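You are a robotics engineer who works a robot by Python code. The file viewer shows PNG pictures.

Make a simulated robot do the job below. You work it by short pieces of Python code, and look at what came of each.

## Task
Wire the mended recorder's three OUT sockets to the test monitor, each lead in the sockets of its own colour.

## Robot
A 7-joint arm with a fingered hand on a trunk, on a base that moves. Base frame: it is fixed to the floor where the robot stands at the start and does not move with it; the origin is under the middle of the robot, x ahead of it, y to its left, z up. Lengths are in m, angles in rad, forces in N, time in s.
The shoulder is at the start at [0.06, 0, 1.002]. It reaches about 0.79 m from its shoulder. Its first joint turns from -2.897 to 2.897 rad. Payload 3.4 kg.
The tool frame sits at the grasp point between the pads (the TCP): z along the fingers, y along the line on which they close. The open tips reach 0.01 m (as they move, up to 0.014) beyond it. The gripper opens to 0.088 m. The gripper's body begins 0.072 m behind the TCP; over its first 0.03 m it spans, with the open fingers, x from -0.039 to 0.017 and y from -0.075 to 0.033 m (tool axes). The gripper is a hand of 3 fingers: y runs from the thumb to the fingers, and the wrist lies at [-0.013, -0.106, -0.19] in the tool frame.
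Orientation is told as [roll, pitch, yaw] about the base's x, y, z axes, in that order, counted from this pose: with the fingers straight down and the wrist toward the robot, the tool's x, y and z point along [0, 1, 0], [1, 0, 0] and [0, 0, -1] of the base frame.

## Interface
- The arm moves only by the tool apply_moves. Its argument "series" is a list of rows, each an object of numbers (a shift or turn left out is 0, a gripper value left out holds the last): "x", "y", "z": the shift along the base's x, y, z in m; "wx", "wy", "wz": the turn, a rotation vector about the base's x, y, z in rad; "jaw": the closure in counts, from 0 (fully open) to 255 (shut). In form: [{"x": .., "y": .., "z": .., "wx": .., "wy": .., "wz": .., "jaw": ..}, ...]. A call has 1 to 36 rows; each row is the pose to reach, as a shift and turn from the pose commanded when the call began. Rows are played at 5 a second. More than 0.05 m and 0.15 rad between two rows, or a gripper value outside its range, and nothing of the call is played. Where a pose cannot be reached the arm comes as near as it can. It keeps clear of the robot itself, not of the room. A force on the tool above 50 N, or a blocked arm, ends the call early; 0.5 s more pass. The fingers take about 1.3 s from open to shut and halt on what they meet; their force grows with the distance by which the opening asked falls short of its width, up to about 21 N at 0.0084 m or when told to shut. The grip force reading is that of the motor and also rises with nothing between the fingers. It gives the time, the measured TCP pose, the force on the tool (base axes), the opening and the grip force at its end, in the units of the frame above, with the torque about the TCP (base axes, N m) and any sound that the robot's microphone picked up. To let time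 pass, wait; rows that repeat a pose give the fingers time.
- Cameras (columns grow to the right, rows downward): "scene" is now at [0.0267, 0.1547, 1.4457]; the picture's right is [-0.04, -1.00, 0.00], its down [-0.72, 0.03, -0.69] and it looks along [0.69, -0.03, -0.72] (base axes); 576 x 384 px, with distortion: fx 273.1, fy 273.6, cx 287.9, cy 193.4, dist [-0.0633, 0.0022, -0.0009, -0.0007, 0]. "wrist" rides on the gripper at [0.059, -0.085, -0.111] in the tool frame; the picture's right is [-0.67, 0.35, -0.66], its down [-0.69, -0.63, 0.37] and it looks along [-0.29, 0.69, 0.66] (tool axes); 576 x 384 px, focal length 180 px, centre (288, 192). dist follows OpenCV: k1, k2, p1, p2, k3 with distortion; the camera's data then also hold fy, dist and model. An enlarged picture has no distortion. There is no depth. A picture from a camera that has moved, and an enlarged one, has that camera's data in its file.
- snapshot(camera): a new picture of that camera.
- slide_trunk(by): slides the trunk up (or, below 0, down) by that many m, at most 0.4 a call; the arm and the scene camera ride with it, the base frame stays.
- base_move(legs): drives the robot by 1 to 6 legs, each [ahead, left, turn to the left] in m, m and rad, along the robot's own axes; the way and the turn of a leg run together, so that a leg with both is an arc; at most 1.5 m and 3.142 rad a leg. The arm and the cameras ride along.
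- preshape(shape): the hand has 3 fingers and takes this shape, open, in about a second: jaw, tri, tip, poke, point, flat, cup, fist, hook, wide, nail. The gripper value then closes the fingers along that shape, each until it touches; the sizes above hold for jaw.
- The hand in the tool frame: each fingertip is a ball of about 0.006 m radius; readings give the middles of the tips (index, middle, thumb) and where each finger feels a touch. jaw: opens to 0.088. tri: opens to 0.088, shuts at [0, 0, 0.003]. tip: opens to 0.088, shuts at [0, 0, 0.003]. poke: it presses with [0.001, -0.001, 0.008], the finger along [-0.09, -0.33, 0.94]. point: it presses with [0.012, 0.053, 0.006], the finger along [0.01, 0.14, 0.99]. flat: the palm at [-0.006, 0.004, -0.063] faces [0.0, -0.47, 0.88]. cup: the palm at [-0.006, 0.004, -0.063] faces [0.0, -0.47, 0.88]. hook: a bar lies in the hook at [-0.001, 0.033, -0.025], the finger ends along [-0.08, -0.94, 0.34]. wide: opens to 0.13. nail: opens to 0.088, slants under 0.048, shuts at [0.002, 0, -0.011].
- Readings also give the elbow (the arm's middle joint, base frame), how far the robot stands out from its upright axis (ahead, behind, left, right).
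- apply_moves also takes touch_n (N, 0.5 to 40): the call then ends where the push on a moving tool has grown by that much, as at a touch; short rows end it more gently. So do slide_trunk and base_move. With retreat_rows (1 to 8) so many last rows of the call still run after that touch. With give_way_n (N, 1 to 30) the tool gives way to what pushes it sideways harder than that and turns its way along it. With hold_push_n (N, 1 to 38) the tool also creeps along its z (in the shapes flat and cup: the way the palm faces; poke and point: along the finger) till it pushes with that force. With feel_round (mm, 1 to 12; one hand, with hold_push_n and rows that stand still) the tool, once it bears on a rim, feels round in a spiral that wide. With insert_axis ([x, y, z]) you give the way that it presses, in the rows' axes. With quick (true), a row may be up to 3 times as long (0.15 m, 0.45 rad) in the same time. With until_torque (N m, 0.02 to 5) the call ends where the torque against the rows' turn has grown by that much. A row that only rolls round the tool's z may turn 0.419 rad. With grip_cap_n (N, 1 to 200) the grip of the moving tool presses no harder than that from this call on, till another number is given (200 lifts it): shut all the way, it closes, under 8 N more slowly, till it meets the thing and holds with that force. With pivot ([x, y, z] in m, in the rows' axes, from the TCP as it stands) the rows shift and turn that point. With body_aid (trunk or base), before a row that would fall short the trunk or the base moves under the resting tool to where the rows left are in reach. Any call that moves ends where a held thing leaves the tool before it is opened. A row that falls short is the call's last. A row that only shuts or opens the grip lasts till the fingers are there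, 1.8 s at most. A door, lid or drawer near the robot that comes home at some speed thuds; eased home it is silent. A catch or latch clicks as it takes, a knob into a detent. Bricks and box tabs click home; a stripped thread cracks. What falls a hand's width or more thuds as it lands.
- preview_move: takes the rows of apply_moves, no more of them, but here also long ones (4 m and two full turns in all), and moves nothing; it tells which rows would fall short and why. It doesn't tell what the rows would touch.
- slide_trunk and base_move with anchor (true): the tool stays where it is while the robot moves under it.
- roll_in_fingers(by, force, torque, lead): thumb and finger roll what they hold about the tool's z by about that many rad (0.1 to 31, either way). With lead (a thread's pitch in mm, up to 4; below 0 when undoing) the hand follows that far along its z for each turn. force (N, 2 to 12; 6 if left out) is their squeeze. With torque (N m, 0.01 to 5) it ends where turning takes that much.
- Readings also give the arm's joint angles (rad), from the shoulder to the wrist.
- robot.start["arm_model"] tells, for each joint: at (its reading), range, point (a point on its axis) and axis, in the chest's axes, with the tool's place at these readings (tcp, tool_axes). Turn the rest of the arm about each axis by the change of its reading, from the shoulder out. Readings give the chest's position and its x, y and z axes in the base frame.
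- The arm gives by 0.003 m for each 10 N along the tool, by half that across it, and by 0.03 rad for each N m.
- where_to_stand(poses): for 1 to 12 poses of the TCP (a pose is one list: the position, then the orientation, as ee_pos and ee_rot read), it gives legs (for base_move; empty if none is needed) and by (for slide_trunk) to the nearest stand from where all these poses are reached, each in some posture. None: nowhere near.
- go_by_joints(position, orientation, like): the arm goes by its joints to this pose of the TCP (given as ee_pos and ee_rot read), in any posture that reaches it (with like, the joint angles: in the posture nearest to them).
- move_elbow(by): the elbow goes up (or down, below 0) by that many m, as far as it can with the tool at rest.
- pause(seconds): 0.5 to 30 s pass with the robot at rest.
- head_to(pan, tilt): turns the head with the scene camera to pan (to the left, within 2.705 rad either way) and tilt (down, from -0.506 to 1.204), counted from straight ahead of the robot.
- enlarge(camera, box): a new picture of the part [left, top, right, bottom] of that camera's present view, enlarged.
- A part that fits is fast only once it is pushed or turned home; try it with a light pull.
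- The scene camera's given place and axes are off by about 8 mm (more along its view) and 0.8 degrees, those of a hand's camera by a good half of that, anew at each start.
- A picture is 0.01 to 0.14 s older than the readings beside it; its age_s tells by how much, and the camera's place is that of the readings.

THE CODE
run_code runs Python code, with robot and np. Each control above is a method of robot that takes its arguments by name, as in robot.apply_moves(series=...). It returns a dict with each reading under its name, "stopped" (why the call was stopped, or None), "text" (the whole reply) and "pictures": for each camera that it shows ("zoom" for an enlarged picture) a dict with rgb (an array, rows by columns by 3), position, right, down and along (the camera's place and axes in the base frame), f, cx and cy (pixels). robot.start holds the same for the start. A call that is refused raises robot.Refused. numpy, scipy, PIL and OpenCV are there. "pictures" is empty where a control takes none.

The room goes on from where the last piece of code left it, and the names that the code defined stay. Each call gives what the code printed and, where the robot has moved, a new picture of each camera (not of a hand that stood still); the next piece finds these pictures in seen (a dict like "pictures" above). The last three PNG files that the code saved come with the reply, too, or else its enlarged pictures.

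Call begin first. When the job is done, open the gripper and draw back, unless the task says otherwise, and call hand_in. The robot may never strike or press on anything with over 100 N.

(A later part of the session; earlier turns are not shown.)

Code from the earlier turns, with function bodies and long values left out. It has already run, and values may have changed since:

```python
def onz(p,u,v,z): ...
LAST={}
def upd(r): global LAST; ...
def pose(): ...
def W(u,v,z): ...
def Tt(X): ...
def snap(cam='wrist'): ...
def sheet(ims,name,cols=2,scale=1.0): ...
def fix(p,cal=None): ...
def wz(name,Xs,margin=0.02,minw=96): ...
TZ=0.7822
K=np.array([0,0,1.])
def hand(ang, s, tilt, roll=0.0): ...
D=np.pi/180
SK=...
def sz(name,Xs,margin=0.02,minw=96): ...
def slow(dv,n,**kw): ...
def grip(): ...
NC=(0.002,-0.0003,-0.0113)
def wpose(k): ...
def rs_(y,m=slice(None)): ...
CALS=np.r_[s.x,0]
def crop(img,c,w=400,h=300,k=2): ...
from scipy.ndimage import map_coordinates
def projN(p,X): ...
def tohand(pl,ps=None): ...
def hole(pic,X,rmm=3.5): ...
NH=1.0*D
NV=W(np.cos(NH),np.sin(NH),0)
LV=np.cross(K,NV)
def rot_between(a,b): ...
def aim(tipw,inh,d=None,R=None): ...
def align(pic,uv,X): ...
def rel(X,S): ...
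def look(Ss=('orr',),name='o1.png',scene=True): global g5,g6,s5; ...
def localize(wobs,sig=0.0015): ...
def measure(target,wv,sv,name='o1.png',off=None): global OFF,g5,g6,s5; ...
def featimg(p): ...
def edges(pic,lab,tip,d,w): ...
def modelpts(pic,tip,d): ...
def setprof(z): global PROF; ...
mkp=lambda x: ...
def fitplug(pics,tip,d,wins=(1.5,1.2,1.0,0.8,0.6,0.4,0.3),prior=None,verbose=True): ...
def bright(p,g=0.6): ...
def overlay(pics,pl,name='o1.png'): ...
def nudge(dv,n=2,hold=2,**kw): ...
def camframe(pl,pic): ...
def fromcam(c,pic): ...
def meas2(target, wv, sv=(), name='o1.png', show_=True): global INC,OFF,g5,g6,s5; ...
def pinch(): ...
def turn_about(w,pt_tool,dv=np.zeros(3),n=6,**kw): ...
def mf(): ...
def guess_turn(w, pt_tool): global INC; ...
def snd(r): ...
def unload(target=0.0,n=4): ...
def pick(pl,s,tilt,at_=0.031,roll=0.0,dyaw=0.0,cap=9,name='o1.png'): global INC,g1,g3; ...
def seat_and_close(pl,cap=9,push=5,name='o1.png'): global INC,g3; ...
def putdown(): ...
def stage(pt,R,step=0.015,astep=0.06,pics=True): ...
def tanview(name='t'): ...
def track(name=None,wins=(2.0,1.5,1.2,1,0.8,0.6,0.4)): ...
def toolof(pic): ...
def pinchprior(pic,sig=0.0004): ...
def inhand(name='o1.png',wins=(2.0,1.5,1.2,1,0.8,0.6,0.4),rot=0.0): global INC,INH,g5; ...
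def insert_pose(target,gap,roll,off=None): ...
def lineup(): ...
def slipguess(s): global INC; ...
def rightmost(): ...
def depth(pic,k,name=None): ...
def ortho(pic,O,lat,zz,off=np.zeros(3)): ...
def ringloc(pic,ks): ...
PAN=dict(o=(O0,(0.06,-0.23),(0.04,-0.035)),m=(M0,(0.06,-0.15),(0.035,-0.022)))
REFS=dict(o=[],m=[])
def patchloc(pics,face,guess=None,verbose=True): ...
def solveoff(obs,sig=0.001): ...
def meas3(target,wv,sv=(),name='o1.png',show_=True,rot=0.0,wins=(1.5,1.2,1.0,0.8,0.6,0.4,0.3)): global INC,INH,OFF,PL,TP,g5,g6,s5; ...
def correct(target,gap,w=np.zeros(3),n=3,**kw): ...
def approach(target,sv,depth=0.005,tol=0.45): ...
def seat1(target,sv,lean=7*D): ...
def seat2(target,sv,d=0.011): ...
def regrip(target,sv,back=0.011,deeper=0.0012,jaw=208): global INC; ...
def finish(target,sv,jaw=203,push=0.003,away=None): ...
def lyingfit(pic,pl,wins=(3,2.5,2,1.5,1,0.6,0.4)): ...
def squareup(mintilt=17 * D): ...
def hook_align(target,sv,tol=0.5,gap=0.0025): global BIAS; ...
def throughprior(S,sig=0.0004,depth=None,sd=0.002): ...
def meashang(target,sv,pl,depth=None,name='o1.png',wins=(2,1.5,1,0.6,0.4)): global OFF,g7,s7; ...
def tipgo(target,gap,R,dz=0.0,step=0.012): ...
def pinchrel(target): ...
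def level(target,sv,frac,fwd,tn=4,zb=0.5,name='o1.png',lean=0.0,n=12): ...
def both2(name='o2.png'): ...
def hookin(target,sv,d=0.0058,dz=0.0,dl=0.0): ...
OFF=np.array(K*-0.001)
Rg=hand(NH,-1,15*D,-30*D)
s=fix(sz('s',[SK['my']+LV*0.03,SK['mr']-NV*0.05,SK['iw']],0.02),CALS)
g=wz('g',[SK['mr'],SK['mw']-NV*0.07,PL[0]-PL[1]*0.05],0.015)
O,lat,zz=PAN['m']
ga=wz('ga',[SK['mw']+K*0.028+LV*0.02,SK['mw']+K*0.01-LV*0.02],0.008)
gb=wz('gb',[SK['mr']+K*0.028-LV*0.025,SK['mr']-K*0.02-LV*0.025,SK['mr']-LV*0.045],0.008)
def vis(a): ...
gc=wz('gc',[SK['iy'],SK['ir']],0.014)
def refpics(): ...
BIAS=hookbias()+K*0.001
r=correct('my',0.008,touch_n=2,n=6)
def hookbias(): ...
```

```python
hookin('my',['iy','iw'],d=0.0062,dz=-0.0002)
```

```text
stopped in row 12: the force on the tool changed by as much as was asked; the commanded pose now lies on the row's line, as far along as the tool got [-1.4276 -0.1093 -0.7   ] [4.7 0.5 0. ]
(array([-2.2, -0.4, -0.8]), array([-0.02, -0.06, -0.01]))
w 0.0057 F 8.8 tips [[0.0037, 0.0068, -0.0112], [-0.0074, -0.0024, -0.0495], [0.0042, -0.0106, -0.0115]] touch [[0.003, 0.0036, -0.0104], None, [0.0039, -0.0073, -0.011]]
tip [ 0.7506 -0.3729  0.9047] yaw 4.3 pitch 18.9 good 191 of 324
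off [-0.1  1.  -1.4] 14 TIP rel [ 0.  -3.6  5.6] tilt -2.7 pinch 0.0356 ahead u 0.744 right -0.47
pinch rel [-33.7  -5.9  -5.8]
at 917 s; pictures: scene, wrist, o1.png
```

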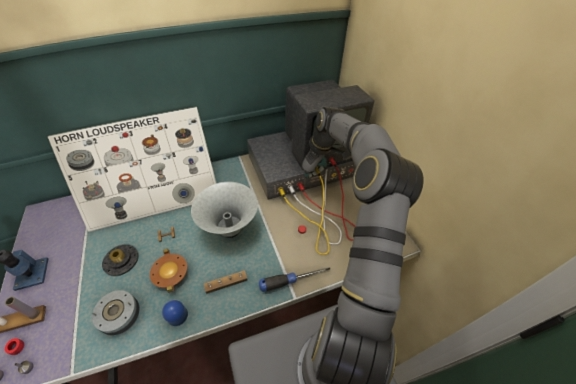

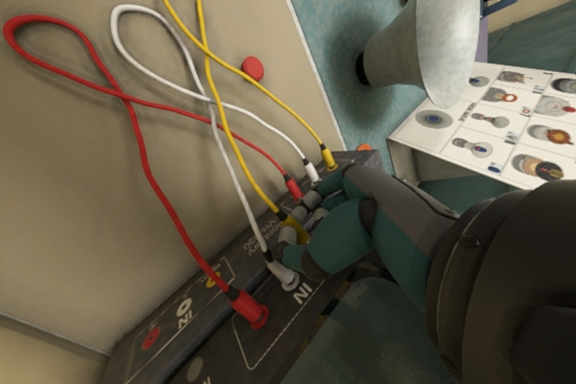

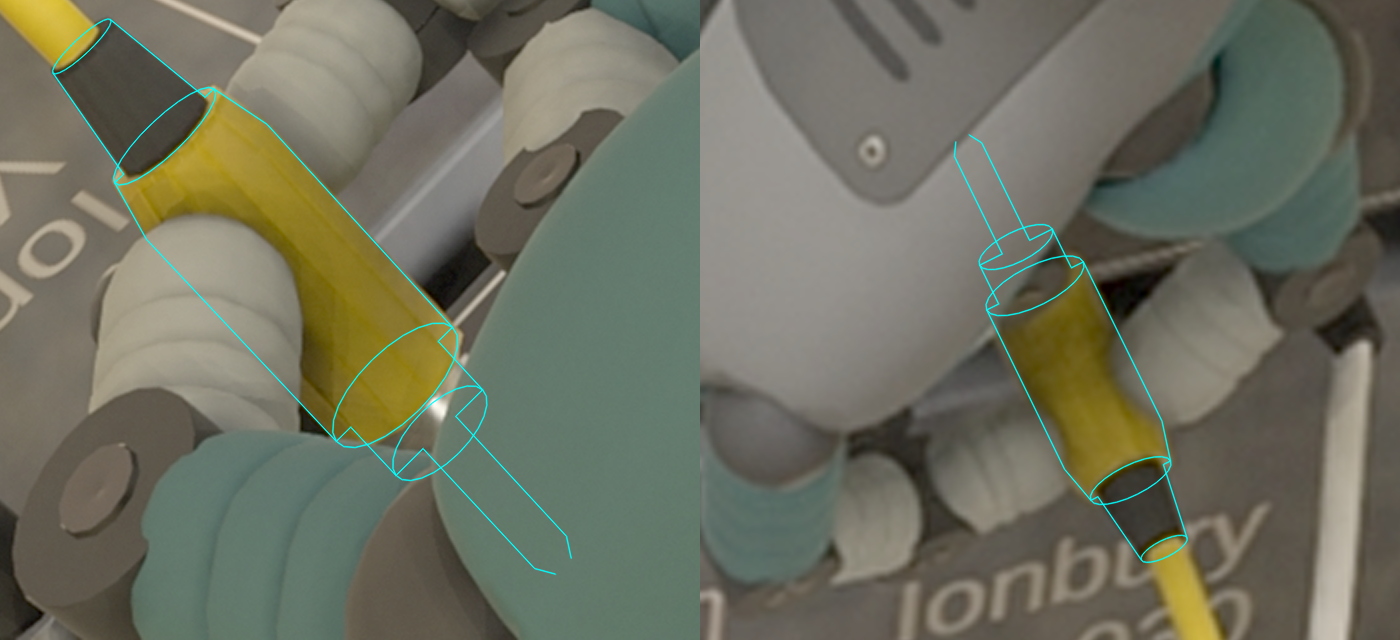

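```python
r=slow(-NV*0.004,6);r=upd(robot.pause(seconds=0.5));print(mf());grip()
meas3('my',None,['iy','iw'],name='o2.png',wins=(2.5,2,1.5,1,0.6,0.4,0.3));print(INH,pinchrel('my'))
```

```text
(array([-0.1, -0.3, -0.2]), array([ 0.04, -0.01,  0.  ]))
w 0.0056 F 9.1 tips [[0.0057, 0.0069, -0.0107], [-0.0074, -0.0024, -0.0495], [0.0015, -0.0106, -0.0121]] touch [[0.0034, 0.0049, -0.0105], None, [0.0027, -0.0076, -0.0108]]
tip [ 0.7478 -0.367   0.8989] yaw 14.7 pitch 8.9 good 185 of 324
off [-0.4  0.4 -1. ] 15 TIP rel [-2.3  2.8 -0.7] tilt 0.5 pinch 0.036 ahead u 0.741 right -0.47
(array([-0.032 ,  0.0032, -0.0109]), array([-0.9925,  0.1222,  0.0088])) [-36.8  -6.1  -5.7]
at 919 s; pictures: scene, wrist, o2.png
```

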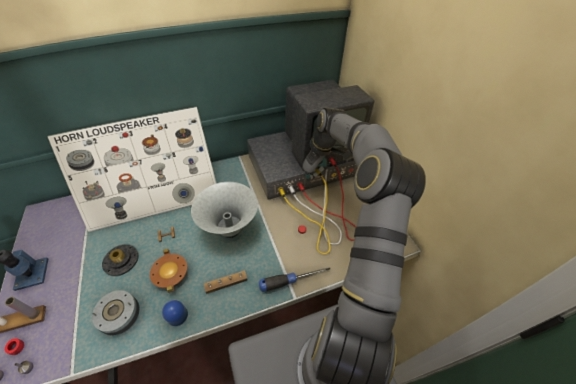

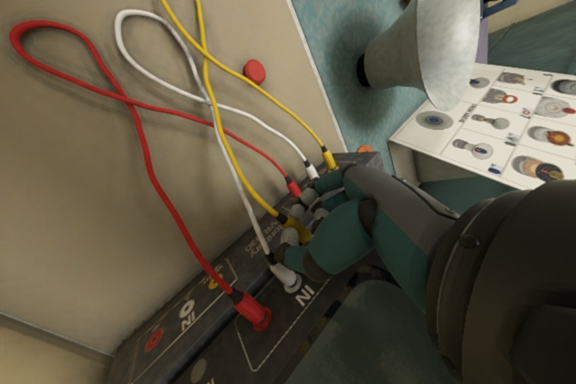

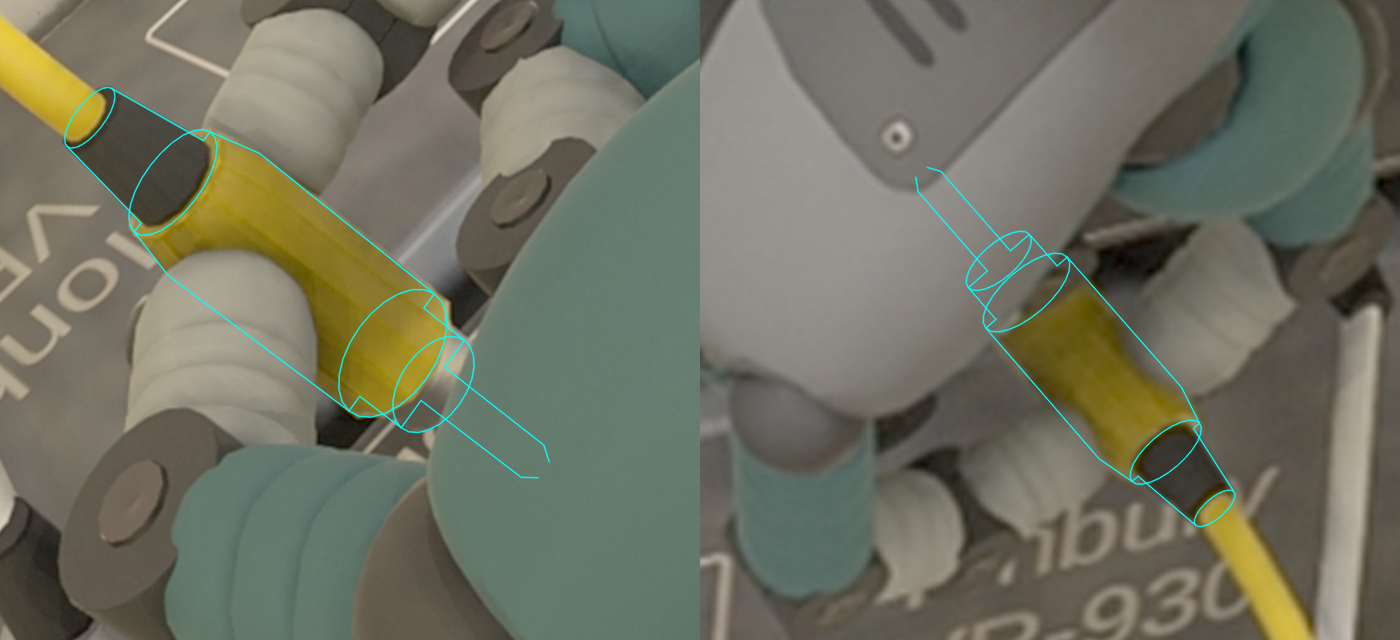

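```python
r=slow(-NV*0.002,3)
for k in range(5):
    r=upd(robot.pause(seconds=0.5));print(r['t'],r['fingertips'],r['finger_force'],r['width'])
    meas3('my',None,['iy','iw'],show_=False,wins=(3,2.5,2,1.5,1,0.6,0.4,0.3));print(INH[1])
```

```text
920.5 [[0.0057, 0.0069, -0.0107], [-0.0074, -0.0024, -0.0495], [0.0025, -0.0109, -0.0123]] 9.1 0.0056
tip [ 0.7454 -0.3677  0.8992] yaw 13.1 pitch 9.9 good 188 of 324
off [-0.2  1.  -1.4] 14 TIP rel [-5.   1.6  0.1] tilt 0.6 pinch 0.0361 ahead u 0.739 right -0.47
[-0.996   0.0892  0.0105]
921.0 [[0.0057, 0.0069, -0.0107], [-0.0074, -0.0024, -0.0495], [0.0025, -0.0109, -0.0123]] 9.2 0.0056
tip [ 0.7453 -0.3677  0.8994] yaw 13.0 pitch 10.1 good 185 of 324
off [-0.3  1.  -1.2] 15 TIP rel [-4.9  1.6  0.1] tilt 0.5 pinch 0.0361 ahead u 0.739 right -0.47
[-0.9961  0.0873  0.0086]
921.5 [[0.0057, 0.0069, -0.0107], [-0.0074, -0.0024, -0.0495], [0.0025, -0.0109, -0.0123]] 9.4 0.0056
tip [ 0.7453 -0.3677  0.8994] yaw 13.0 pitch 9.9 good 187 of 324
off [-0.5  1.  -1.2] 14 TIP rel [-4.8  1.6  0. ] tilt 0.6 pinch 0.036 ahead u 0.739 right -0.47
[-0.996   0.0887  0.0113]
922.0 [[0.0057, 0.0069, -0.0107], [-0.0074, -0.0024, -0.0495], [0.0025, -0.0109, -0.0123]] 9.0 0.0056
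tip [ 0.7454 -0.3676  0.8993] yaw 13.0 pitch 9.9 good 185 of 324
off [-0.3  1.1 -1.2] 15 TIP rel [-4.9  1.6  0. ] tilt 0.7 pinch 0.0361 ahead u 0.739 right -0.47
[-0.996   0.0889  0.0115]
922.6 [[0.0057, 0.0069, -0.0107], [-0.0074, -0.0024, -0.0495], [0.005, -0.0116, -0.0118]] 9.4 0.0056
tip [ 0.7446 -0.3718  0.9015] yaw 6.8 pitch 13.3 good 193 of 324
off [-0.4  1.1 -1.1] 15 TIP rel [-5.6 -2.5  2.1] tilt 0.8 pinch 0.0362 ahead u 0.739 right -0.47
[-0.9994 -0.0329  0.0146]
at 923 s; pictures: scene, wrist, 1925_zoom.png, 1928_zoom.png, 1930_zoom.png
```

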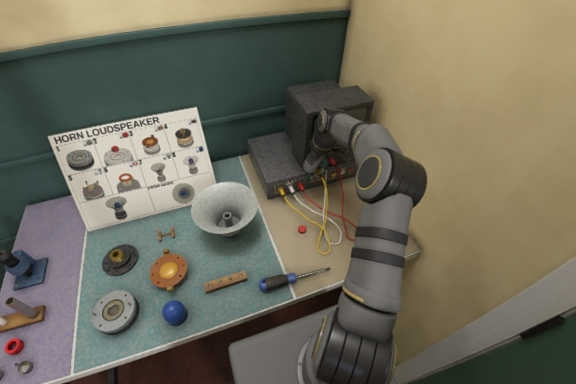

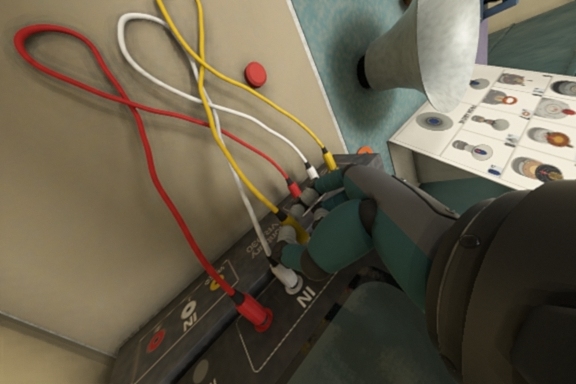

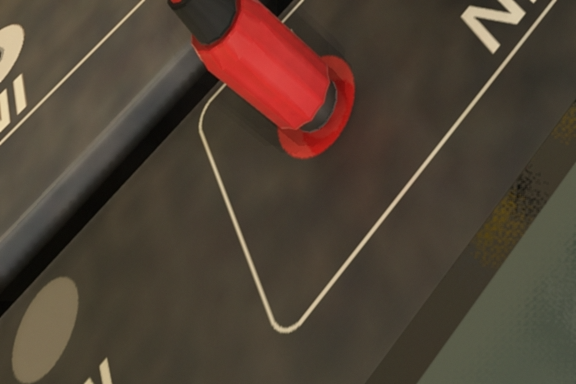

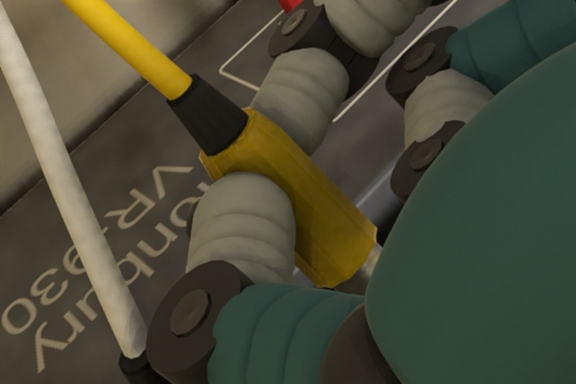

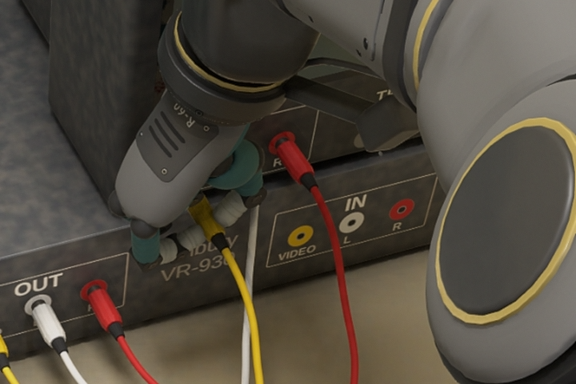

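```python
WN=(3,2.5,2,1.5,1,0.6,0.4,0.3)
def quickhook(target,sv):
    global BIAS
    for k in range(6):
        BIAS=hookbias();e=rel(PL[0],SK[target]+OFF+BIAS)
        if np.hypot(e[1],e[2])<0.65 and e[0]>-3.5: break
        dv=SK[target]+OFF+BIAS-NV*0.0022-PL[0]
        r=nudge(dv,n=2,hold=1,touch_n=3)
        meas3(target,None,sv,show_=False,wins=WN)
    else: return None
    p0=pose()[0];dv=NV*(0.0032-e[0]*0.001)-LV*e[1]*0.001-K*e[2]*0.001
    r=slow(dv,7,touch_n=2.0);print('HOOK',r['stopped'] is not None,Tt(r['force']),rel(pose()[0],p0),r['t']);grip()
    meas3(target,None,sv,name='o1.png',wins=WN);e=rel(PL[0],SK[target]+OFF)
    return bool(e[0]>1.1 and abs(e[1]-0.2)<1.3 and abs(e[2]-1.2)<1.3)
ok=quickhook('my',['iy','iw']);print(ok,pinchrel('my'),mf())
```

```text
tip [ 0.7477 -0.3699  0.901 ] yaw 5.7 pitch 13.6 good 202 of 324
off [-0.3  1.3 -1. ] 16 TIP rel [-2.6 -0.9  1.4] tilt 1.0 pinch 0.0357 ahead u 0.742 right -0.47
tip [ 0.7482 -0.3688  0.901 ] yaw 6.6 pitch 13.6 good 199 of 324
off [-0.6  0.1 -1.3] 17 TIP rel [-1.8  1.3  1.8] tilt 0.7 pinch 0.036 ahead u 0.742 right -0.47
tip [ 0.7466 -0.3689  0.9005] yaw 6.8 pitch 13.7 good 195 of 324
off [-1.4  1.  -1.2] 17 TIP rel [-2.5  0.4  1.2] tilt 0.4 pinch 0.036 ahead u 0.742 right -0.47
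HOOK True [-0.9373  0.3485  0.    ] [ 4.7 -1.3  0.5] 927.2
w 0.0056 F 8.8 tips [[0.0049, 0.0068, -0.0108], [-0.0074, -0.0024, -0.0495], [0.005, -0.0116, -0.0118]] touch [[0.0049, 0.0038, -0.0114], None, [0.0051, -0.007, -0.0106]]
tip [ 0.7522 -0.3688  0.9009] yaw 6.5 pitch 13.9 good 199 of 324
off [-0.4  1.7 -0.2] 14 TIP rel [ 2.  -0.3  0.7] tilt 0.4 pinch 0.0356 ahead u 0.747 right -0.47
True [-32.4  -4.3  -7.6] (array([-0.9,  0.3,  0. ]), array([-0.05, -0.04, -0.01]))
at 927 s; pictures: scene, wrist, o1.png
```

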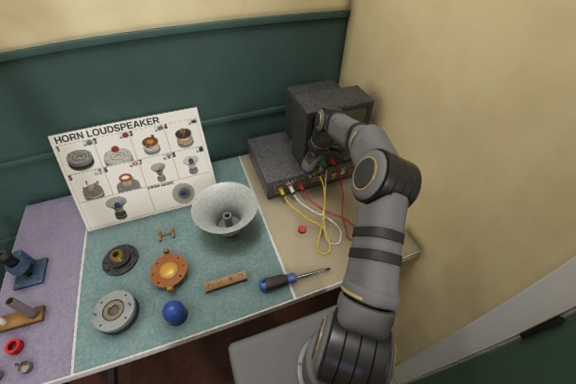

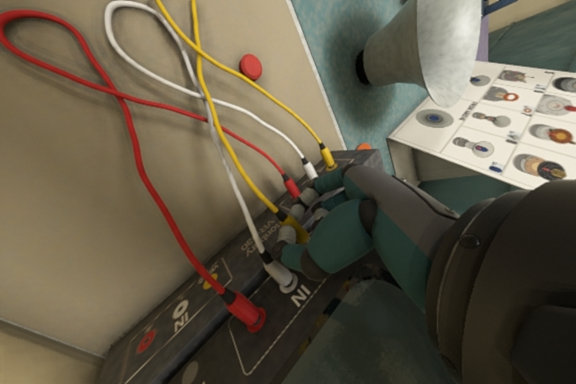

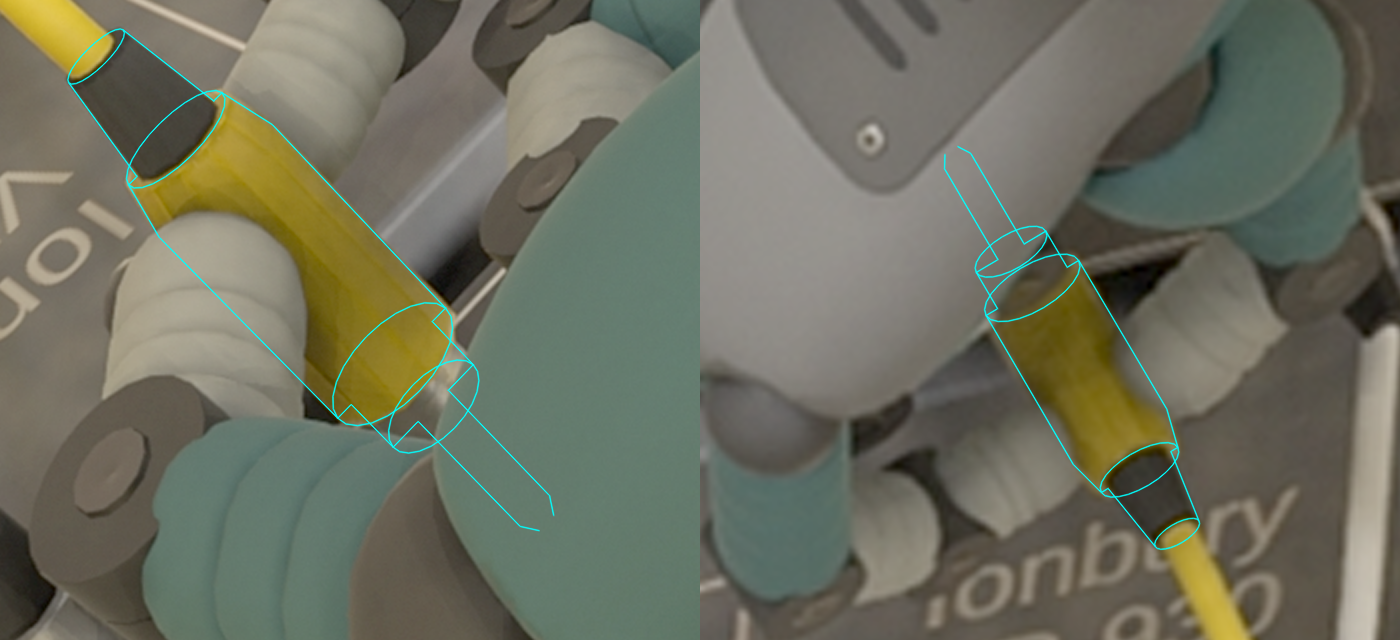

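```python
level('my',['iy','iw'],0.6,0.0007)
```

```text
None [-1.9 -0.  -1.7] asked [0.7 2.6 4.9] went [1.1 3.  2.2] []
(array([-2.7, -0.5, -0.6]), array([ 0.  , -0.02,  0.04])) []
w 0.0052 F 8.6 tips [[0.0049, 0.0068, -0.0108], [-0.0074, -0.0024, -0.0495], [0.0042, -0.0113, -0.0102]] touch [[0.0045, 0.0035, -0.0116], None, [0.0035, -0.0073, -0.0106]]
tip [ 0.7534 -0.3694  0.8999] yaw 2.6 pitch 6.7 good 206 of 324
off [-0.3  0.6 -0.8] 16 TIP rel [3.1 0.2 0.2] tilt 8.7 pinch 0.0354 ahead u 0.747 right -0.47
pinch rel [-32.   -1.6  -3.4]
at 930 s; pictures: scene, wrist, o1.png
```

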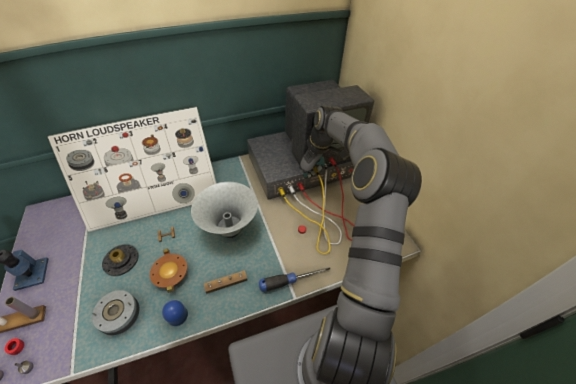

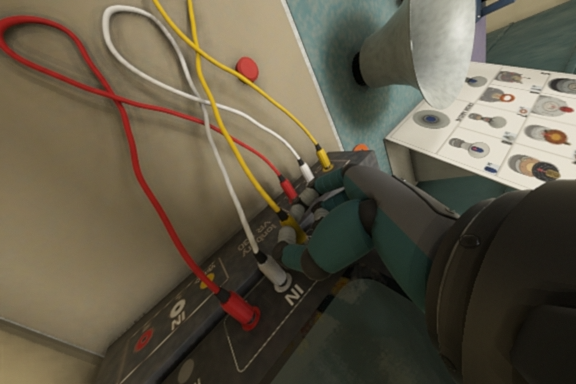

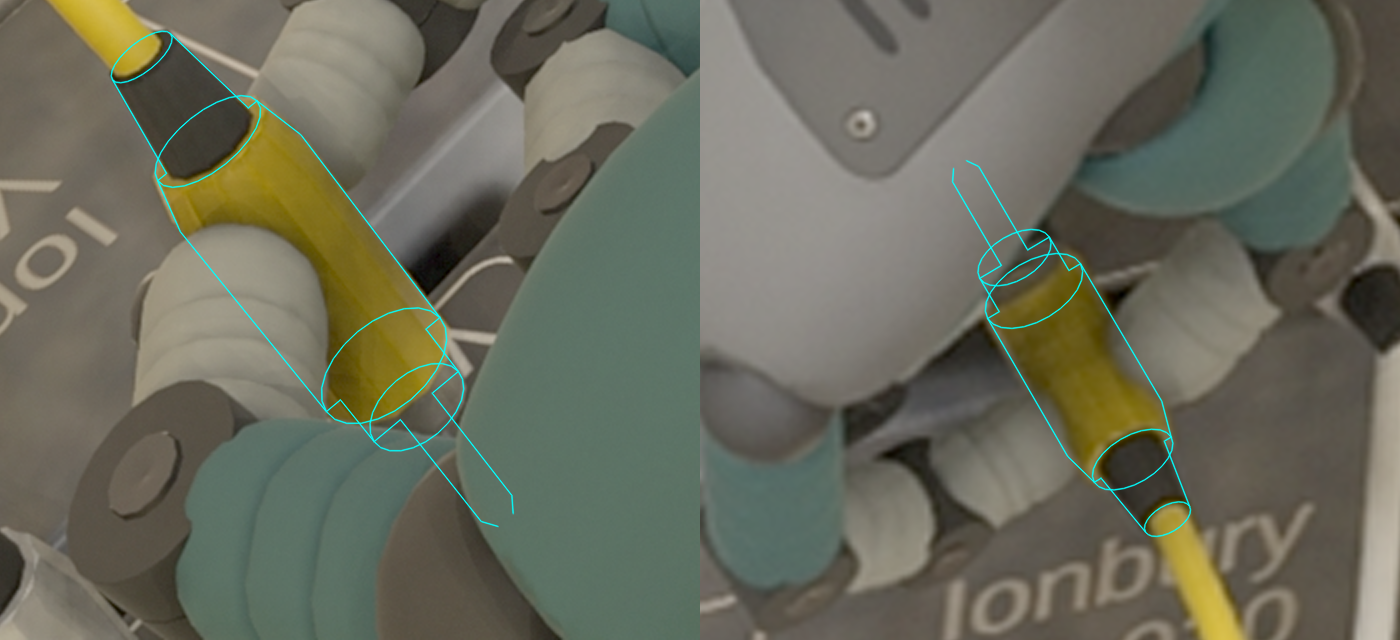

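```python
level('my',['iy','iw'],0.9,0.0015,zb=-0.1)
```

```text
None [-3.7  0.3 -0.9] asked [1.5 1.4 3. ] went [2.1 0.8 3.2] []
(array([-3.8, -0.6, -0.8]), array([ 0.01, -0.01,  0.01])) []
w 0.0056 F 9.1 tips [[0.0049, 0.0068, -0.0108], [-0.0074, -0.0024, -0.0495], [0.0042, -0.0113, -0.0102]] touch [[0.0056, 0.003, -0.0115], None, [0.004, -0.0068, -0.0113]]
tip [ 0.7559 -0.3695  0.9004] yaw 0.4 pitch 2.3 good 216 of 324
off [ 0.7  0.2 -0.1] 15 TIP rel [ 4.6  0.4 -0. ] tilt 13.6 pinch 0.0351 ahead u 0.748 right -0.47
pinch rel [-30.5  -0.3  -0.6]
at 934 s; pictures: scene, wrist, o1.png
```

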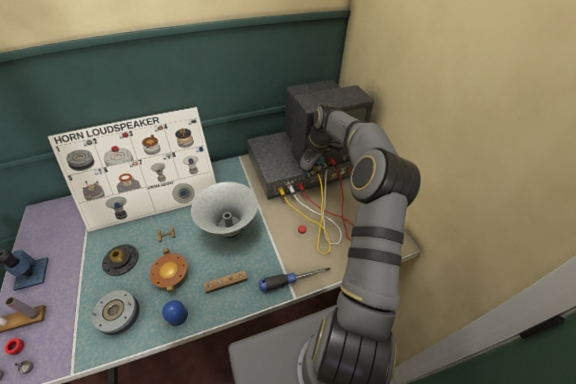

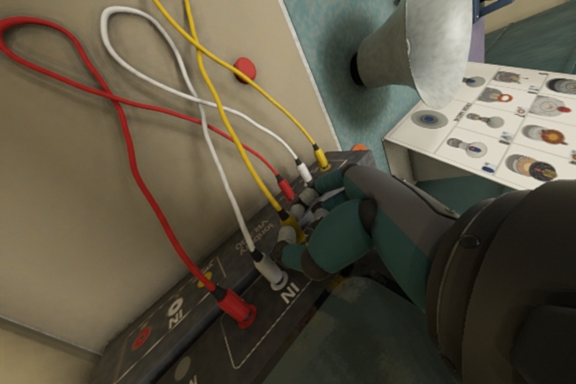

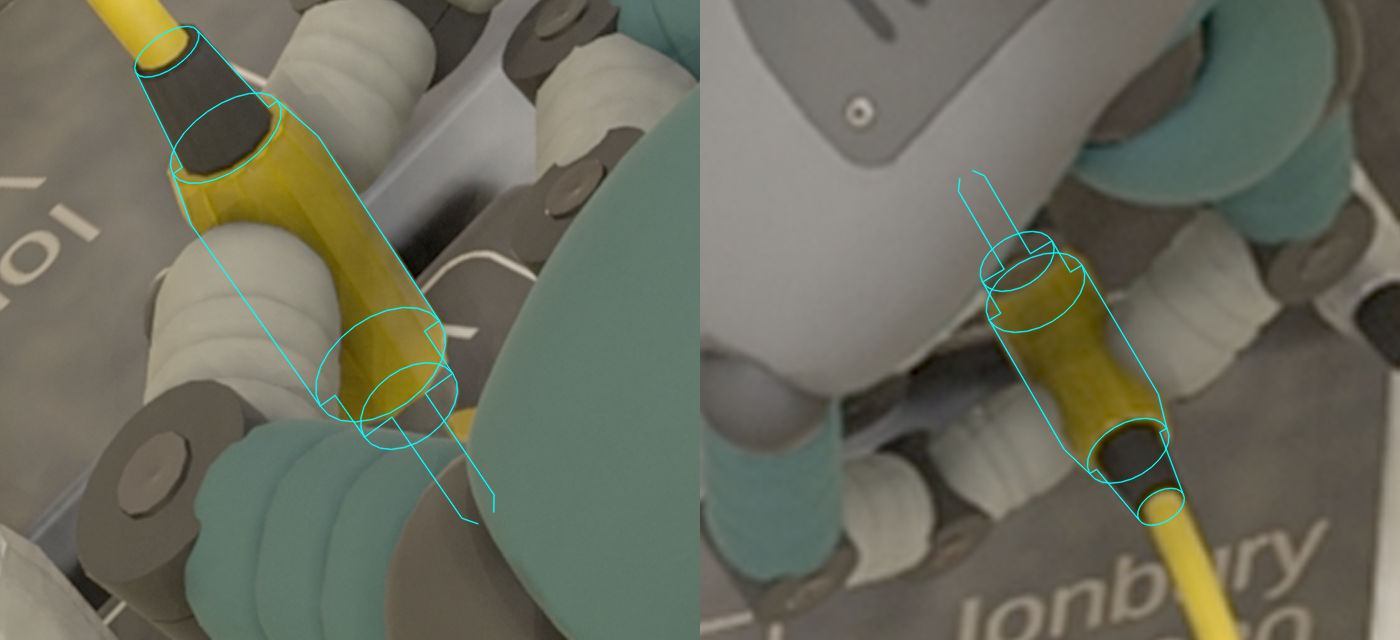

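```python
level('my',['iy','iw'],0.5,0.0025,zb=-0.4,lean=5*D,tn=5,name='o2.png')
r=turn_about(-pose()[1][:,1]*3*D,pinch(),dv=-K*0.0005,n=4);print(mf())
r=upd(robot.apply_moves(series=[dict(jaw=255)]*4,grip_cap_n=18));print(mf());grip()
meas3('my',None,['iy','iw'],rot=3*D,name='o1.png');print(pinchrel('my'))
```

```text
None [-2.6  0.1 -1.4] asked [2.5 0.1 0.1] went [1.4 0.1 0.2] []
(array([-3.7, -0.6, -1. ]), array([ 0.  , -0.02, -0.01])) []
w 0.0057 F 8.7 tips [[0.005, 0.0065, -0.0102], [-0.0074, -0.0024, -0.0495], [0.0042, -0.0113, -0.0102]] touch [[0.0034, 0.005, -0.0098], None, [0.0042, -0.007, -0.011]]
tip [ 0.758  -0.368   0.8999] yaw -0.6 pitch 1.3 good 188 of 324
off [ 0.4  1.3 -1. ] 16 TIP rel [7.1 0.7 0.4] tilt 19.8 pinch 0.0348 ahead u 0.741 right -0.47
pinch rel [-27.8   0.2  -0.1]
(array([-3.3, -0.2, -1.2]), array([ 0.03, -0.02, -0.01]))
(array([-3.9, -0.1, -1.9]), array([-0.01, -0.02,  0.03]))
w 0.0052 F 18.1 tips [[0.0038, 0.0083, -0.0102], [-0.0074, -0.0024, -0.0495], [0.0025, -0.0101, -0.0119]] touch [[0.0002, 0.0039, -0.0092], None, [0.0033, -0.005, -0.0108]]
tip [ 0.7574 -0.3694  0.8996] yaw -1.0 pitch 1.6 good 174 of 324
off [-0.2  0.1 -1.9] 16 TIP rel [7.  0.6 0.9] tilt 22.3 pinch 0.0345 ahead u 0.74 right -0.47
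[-27.4   1.1  -0.3]
at 939 s; pictures: scene, wrist, o2.png, o1.png
```

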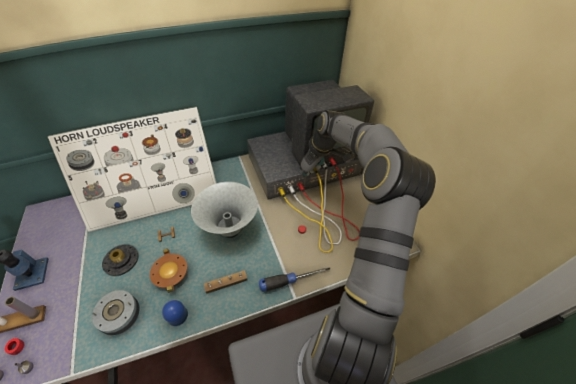

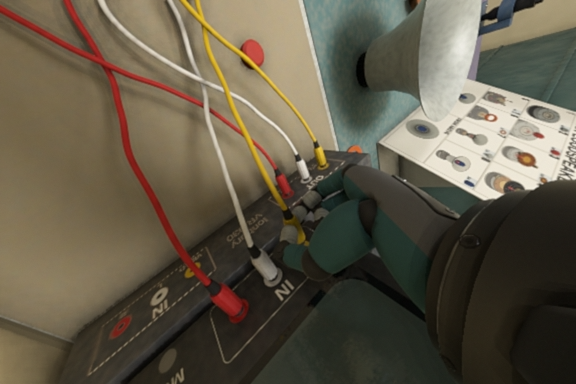

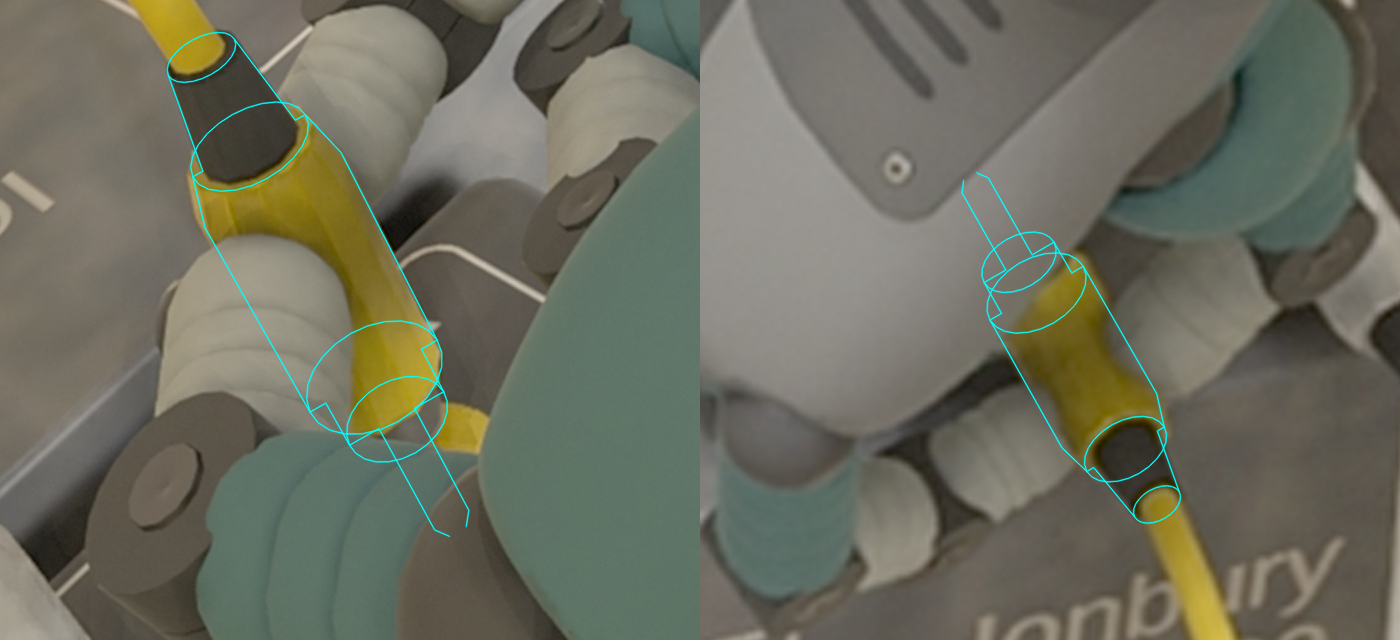

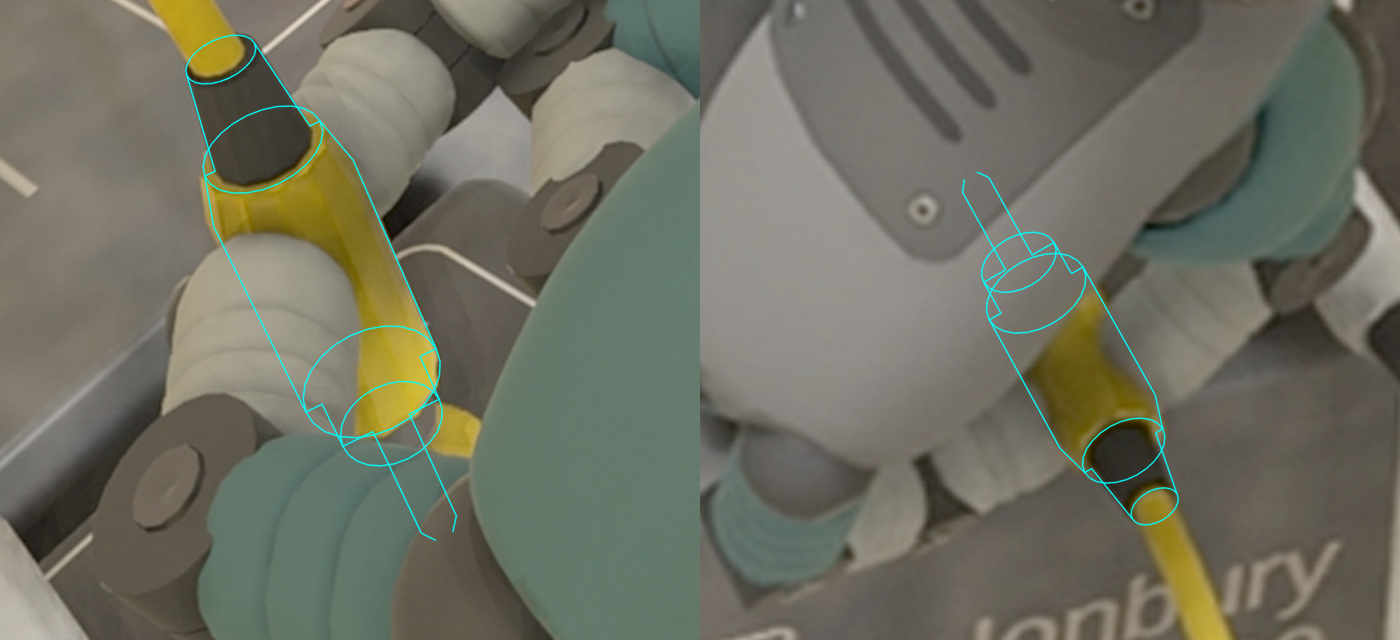

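```python
s=seat2('my',['iy','iw'],d=0.0098);print(pinchrel('my'))
```

```text
False [-9.396  -0.8804 -2.2   ] ['heard: snap']
(array([-10.6,  -1.5,  -3.1]), array([ 0.01, -0.03,  0.04])) []
w 0.0055 F 18.1 tips [[0.0034, 0.007, -0.0101], [-0.0074, -0.0024, -0.0495], [0.0045, -0.0093, -0.0125]] touch [[0.0011, 0.0045, -0.0091], None, [0.0045, -0.0075, -0.0125]]
tip [ 0.7651 -0.3694  0.9004] yaw -0.5 pitch 0.2 good 176 of 324
off [ 0.9  0.2 -0.5] 14 TIP rel [13.6  0.4  0.4] tilt 23.5 pinch 0.0334 ahead u 0.748 right -0.47
[-19.9   0.4  -0.1]
at 943 s; pictures: scene, wrist, o2.png
```

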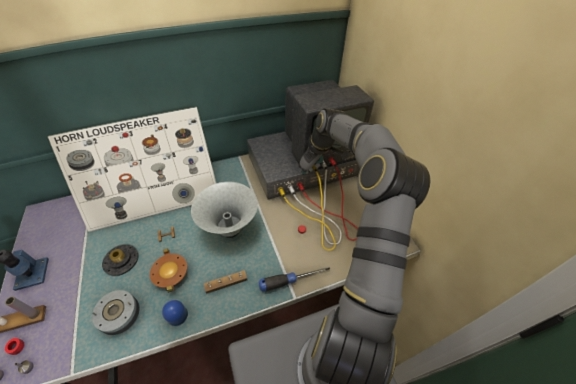

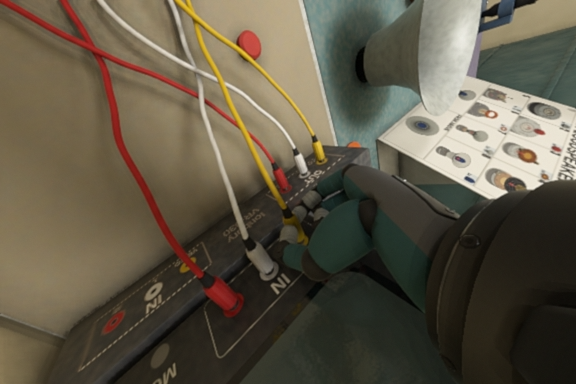

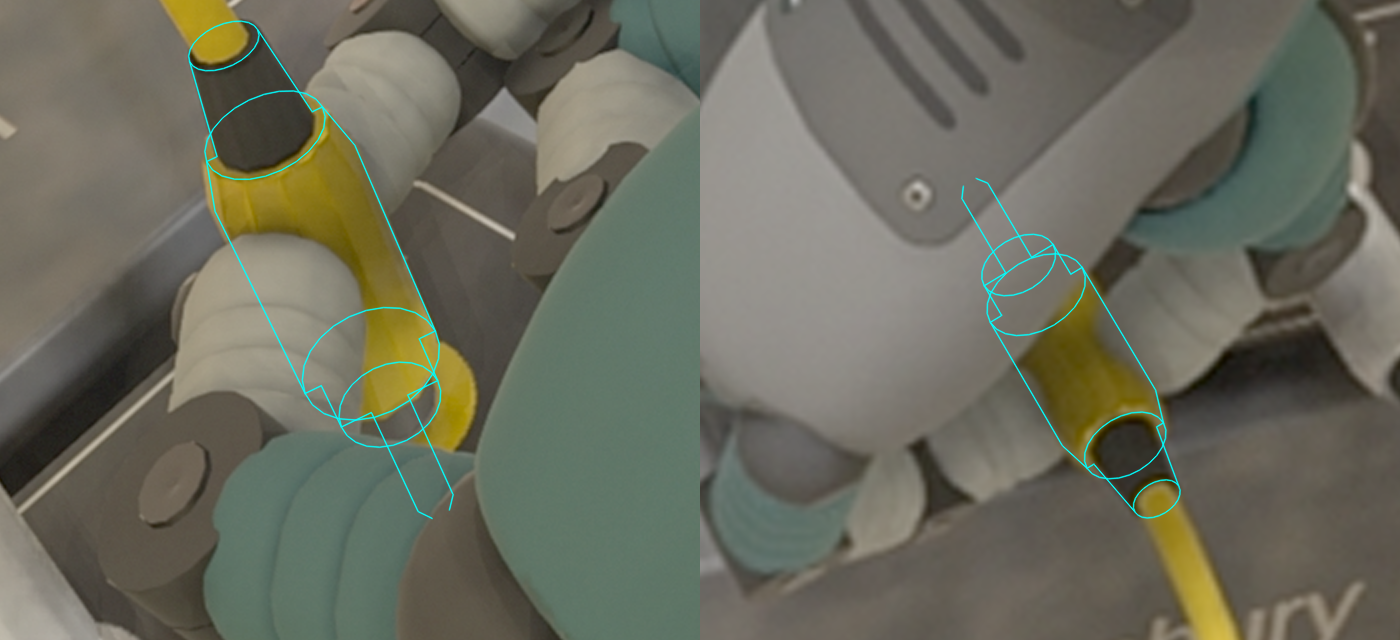

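```python
r=finish('my',['iy','iw'],push=0.0015)
PC=np.array(NC)
r=slow(-NV*0.03+K*0.01,5,touch_n=3);print(r['stopped'])
stage(W(0.62,-0.38,0.95),hand(-25*D,-1,18*D,-18*D),pics=False);print(rightmost())
stage(W(0.58,-0.45,0.92),hand(-75*D,-1,8*D,-3*D),pics=False);print(rightmost())
r=upd(robot.pause(seconds=3));print(snd(r))
sm=fix(sz('sm',[SK['my'],SK['mr'],SK['mw']-NV*0.05],0.015),CALS);so=fix(sz('so',[SK['oy'],SK['orr'],SK['ow']-NV*0.05],0.015),CALS)
gm=wz('gm',[SK['my'],SK['mr'],SK['mw']-NV*0.05],0.015);go_=wz('go',[SK['oy'],SK['orr'],SK['ow']-NV*0.05],0.015)
sheet([bright(x,0.75) for x in (so,sm,go_,gm)],'o1.png')
t=tanview();sheet([bright(t,0.8)],'o2.png',cols=1)
```

```text
(array([-11. ,  -1.5,  -2.6]), array([-0.02, -0.07,  0.02])) []
tip [ 0.7649 -0.3684  0.9005] yaw 0.0 pitch -0.3 good 183 of 324
off [ 0.6  1.2 -0.7] 15 TIP rel [13.7  0.4  0.7] tilt 23.7 pinch 0.0319 ahead u 0.75 right -0.47
force (array([-1.5, -0.2, -1.9]), array([-0.05,  0.01,  0.02]))
force (array([ 2.3,  0.1, -0.2]), array([ 0.01,  0.01, -0.03]))
force (array([0.4, 0.1, 0.1]), array([ 0.03,  0.01, -0.04]))
w 0.0184 F 0.0 tips [[0.0021, 0.015, -0.0104], [-0.0072, -0.0034, -0.04], [0.0021, -0.0158, -0.0113]] touch None
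(array([0. , 0. , 0.3]), array([ 0.02,  0.02, -0.01]))
None (array([0.1, 1.2, 0.3]), array([-0.01, -0.02,  0.  ]))
None
[ 0.6222 -0.3833  0.9394] [1.112, 0.468, 0.698, 1.73, 0.086, 0.803, -1.834] elbow [ 0.2935 -0.3092  1.2698] F 0.0 w 0.0184 [ 0.1 -0.5 -0.2]
-0.47
[ 0.5806 -0.4544  0.9105] [1.293, 0.445, 0.59, 1.887, 0.445, 0.503, -1.459] elbow [ 0.2627 -0.3167  1.2733] F 0.0 w 0.0184 [-0.1  0.   0. ]
-0.52
[]
at 968 s; pictures: scene, wrist, o1.png, o2.png
```

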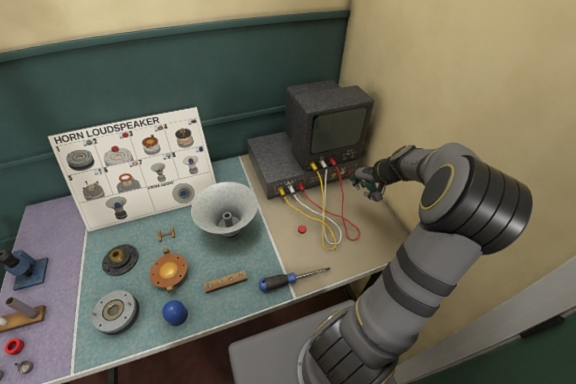

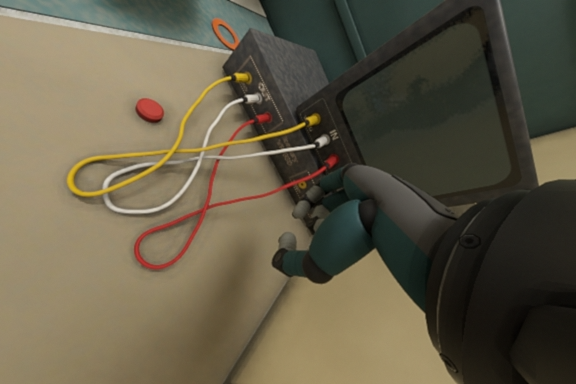

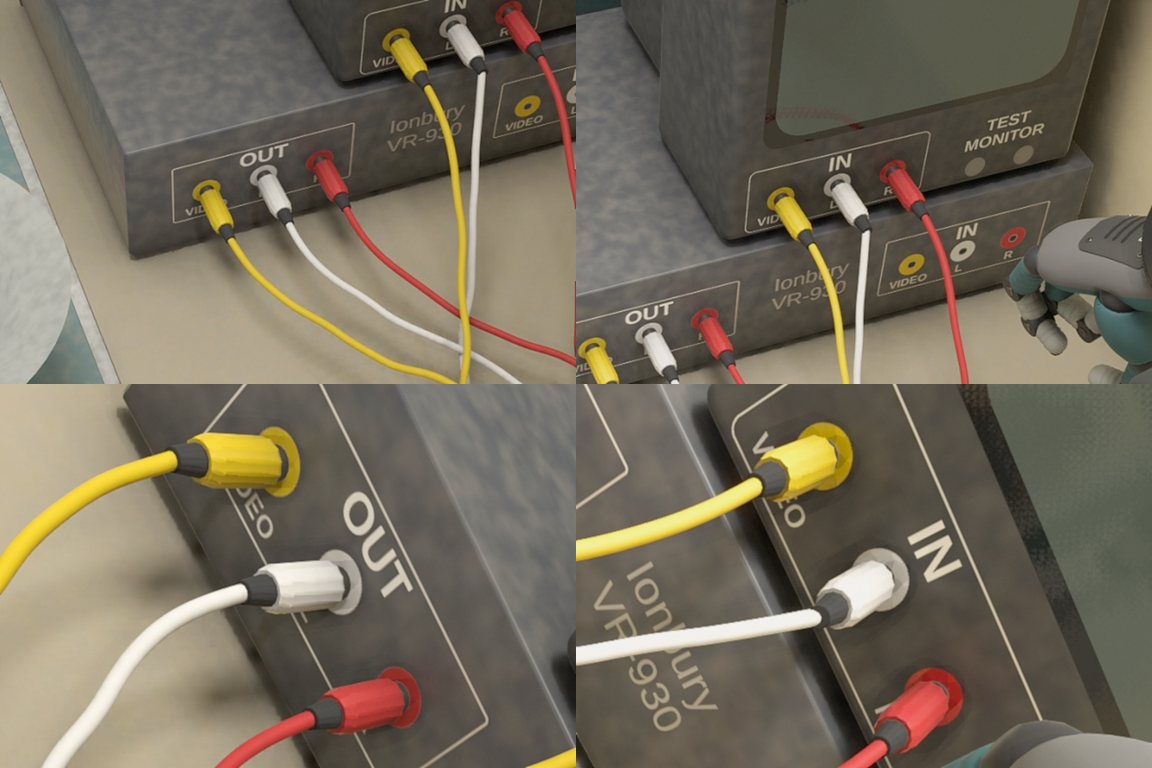

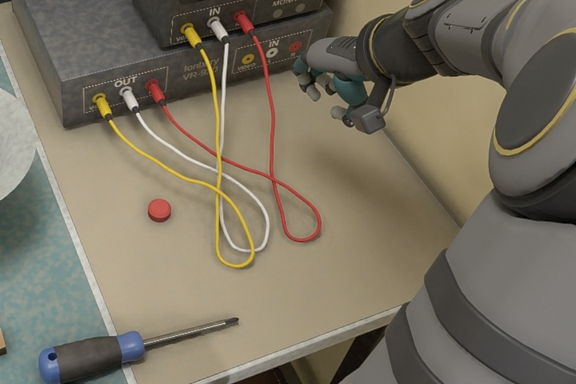

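```python
Y,c,uv=hole(sm,SK['iy']+K*0.002);print(c);sma=align(sm,uv,SK['iy'])
Y,c,uv=hole(so,SK['iy']+K*0.002);print(c);soa=align(so,uv,SK['iy'])
print('scene')
for k in ('oy','ow','orr'): depth(soa,k)
for k in ('my','mw','mr'): depth(sma,k)
w=fix(snap());print('cap',Tt(onz(w,150,108,TZ+0.008)))
sn=snap('scene');s0=robot.start['pictures']['scene']
# start picture warped onto the present view through the table plane
yy,xx=np.mgrid[0:384:1,0:576:1]
def plane(pic):
    us=np.linspace(1.0,0.36,420);vs=np.linspace(0.75,-0.62,900);vv,uu=np.meshgrid(vs,us)
    P=uu.reshape(-1,1)*W(1,0,0)+vv.reshape(-1,1)*W(0,1,0)+K*TZ
    uv=projN(pic,P);return np.stack([map_coordinates(pic['rgb'][...,k].astype(float),[uv[:,1],uv[:,0]],order=1) for k in range(3)],-1).reshape(420,900,3).astype(np.uint8)
sheet([plane(s0),plane(sn)],'o1.png',cols=1)
```

```text
0.91
0.91
scene
oy [14.3 -0.9  0.4] dir [0.9997 0.0229 0.0091]
ow [14.6 -0.9  0.4] dir [0.9997 0.0227 0.0035]
orr [14.7 -1.3  0.6] dir [0.9999 0.0141 0.008 ]
my [14.2  0.   0.5] dir [0.999  0.034  0.0281]
mw [14.5 -0.3  0.2] dir [0.9999 0.0064 0.0098]
mr [14.6 -0.2  0.3] dir [0.9998 0.0098 0.0159]
cap [ 0.594  -0.2781  0.7902]
at 968 s; pictures: o1.png
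```

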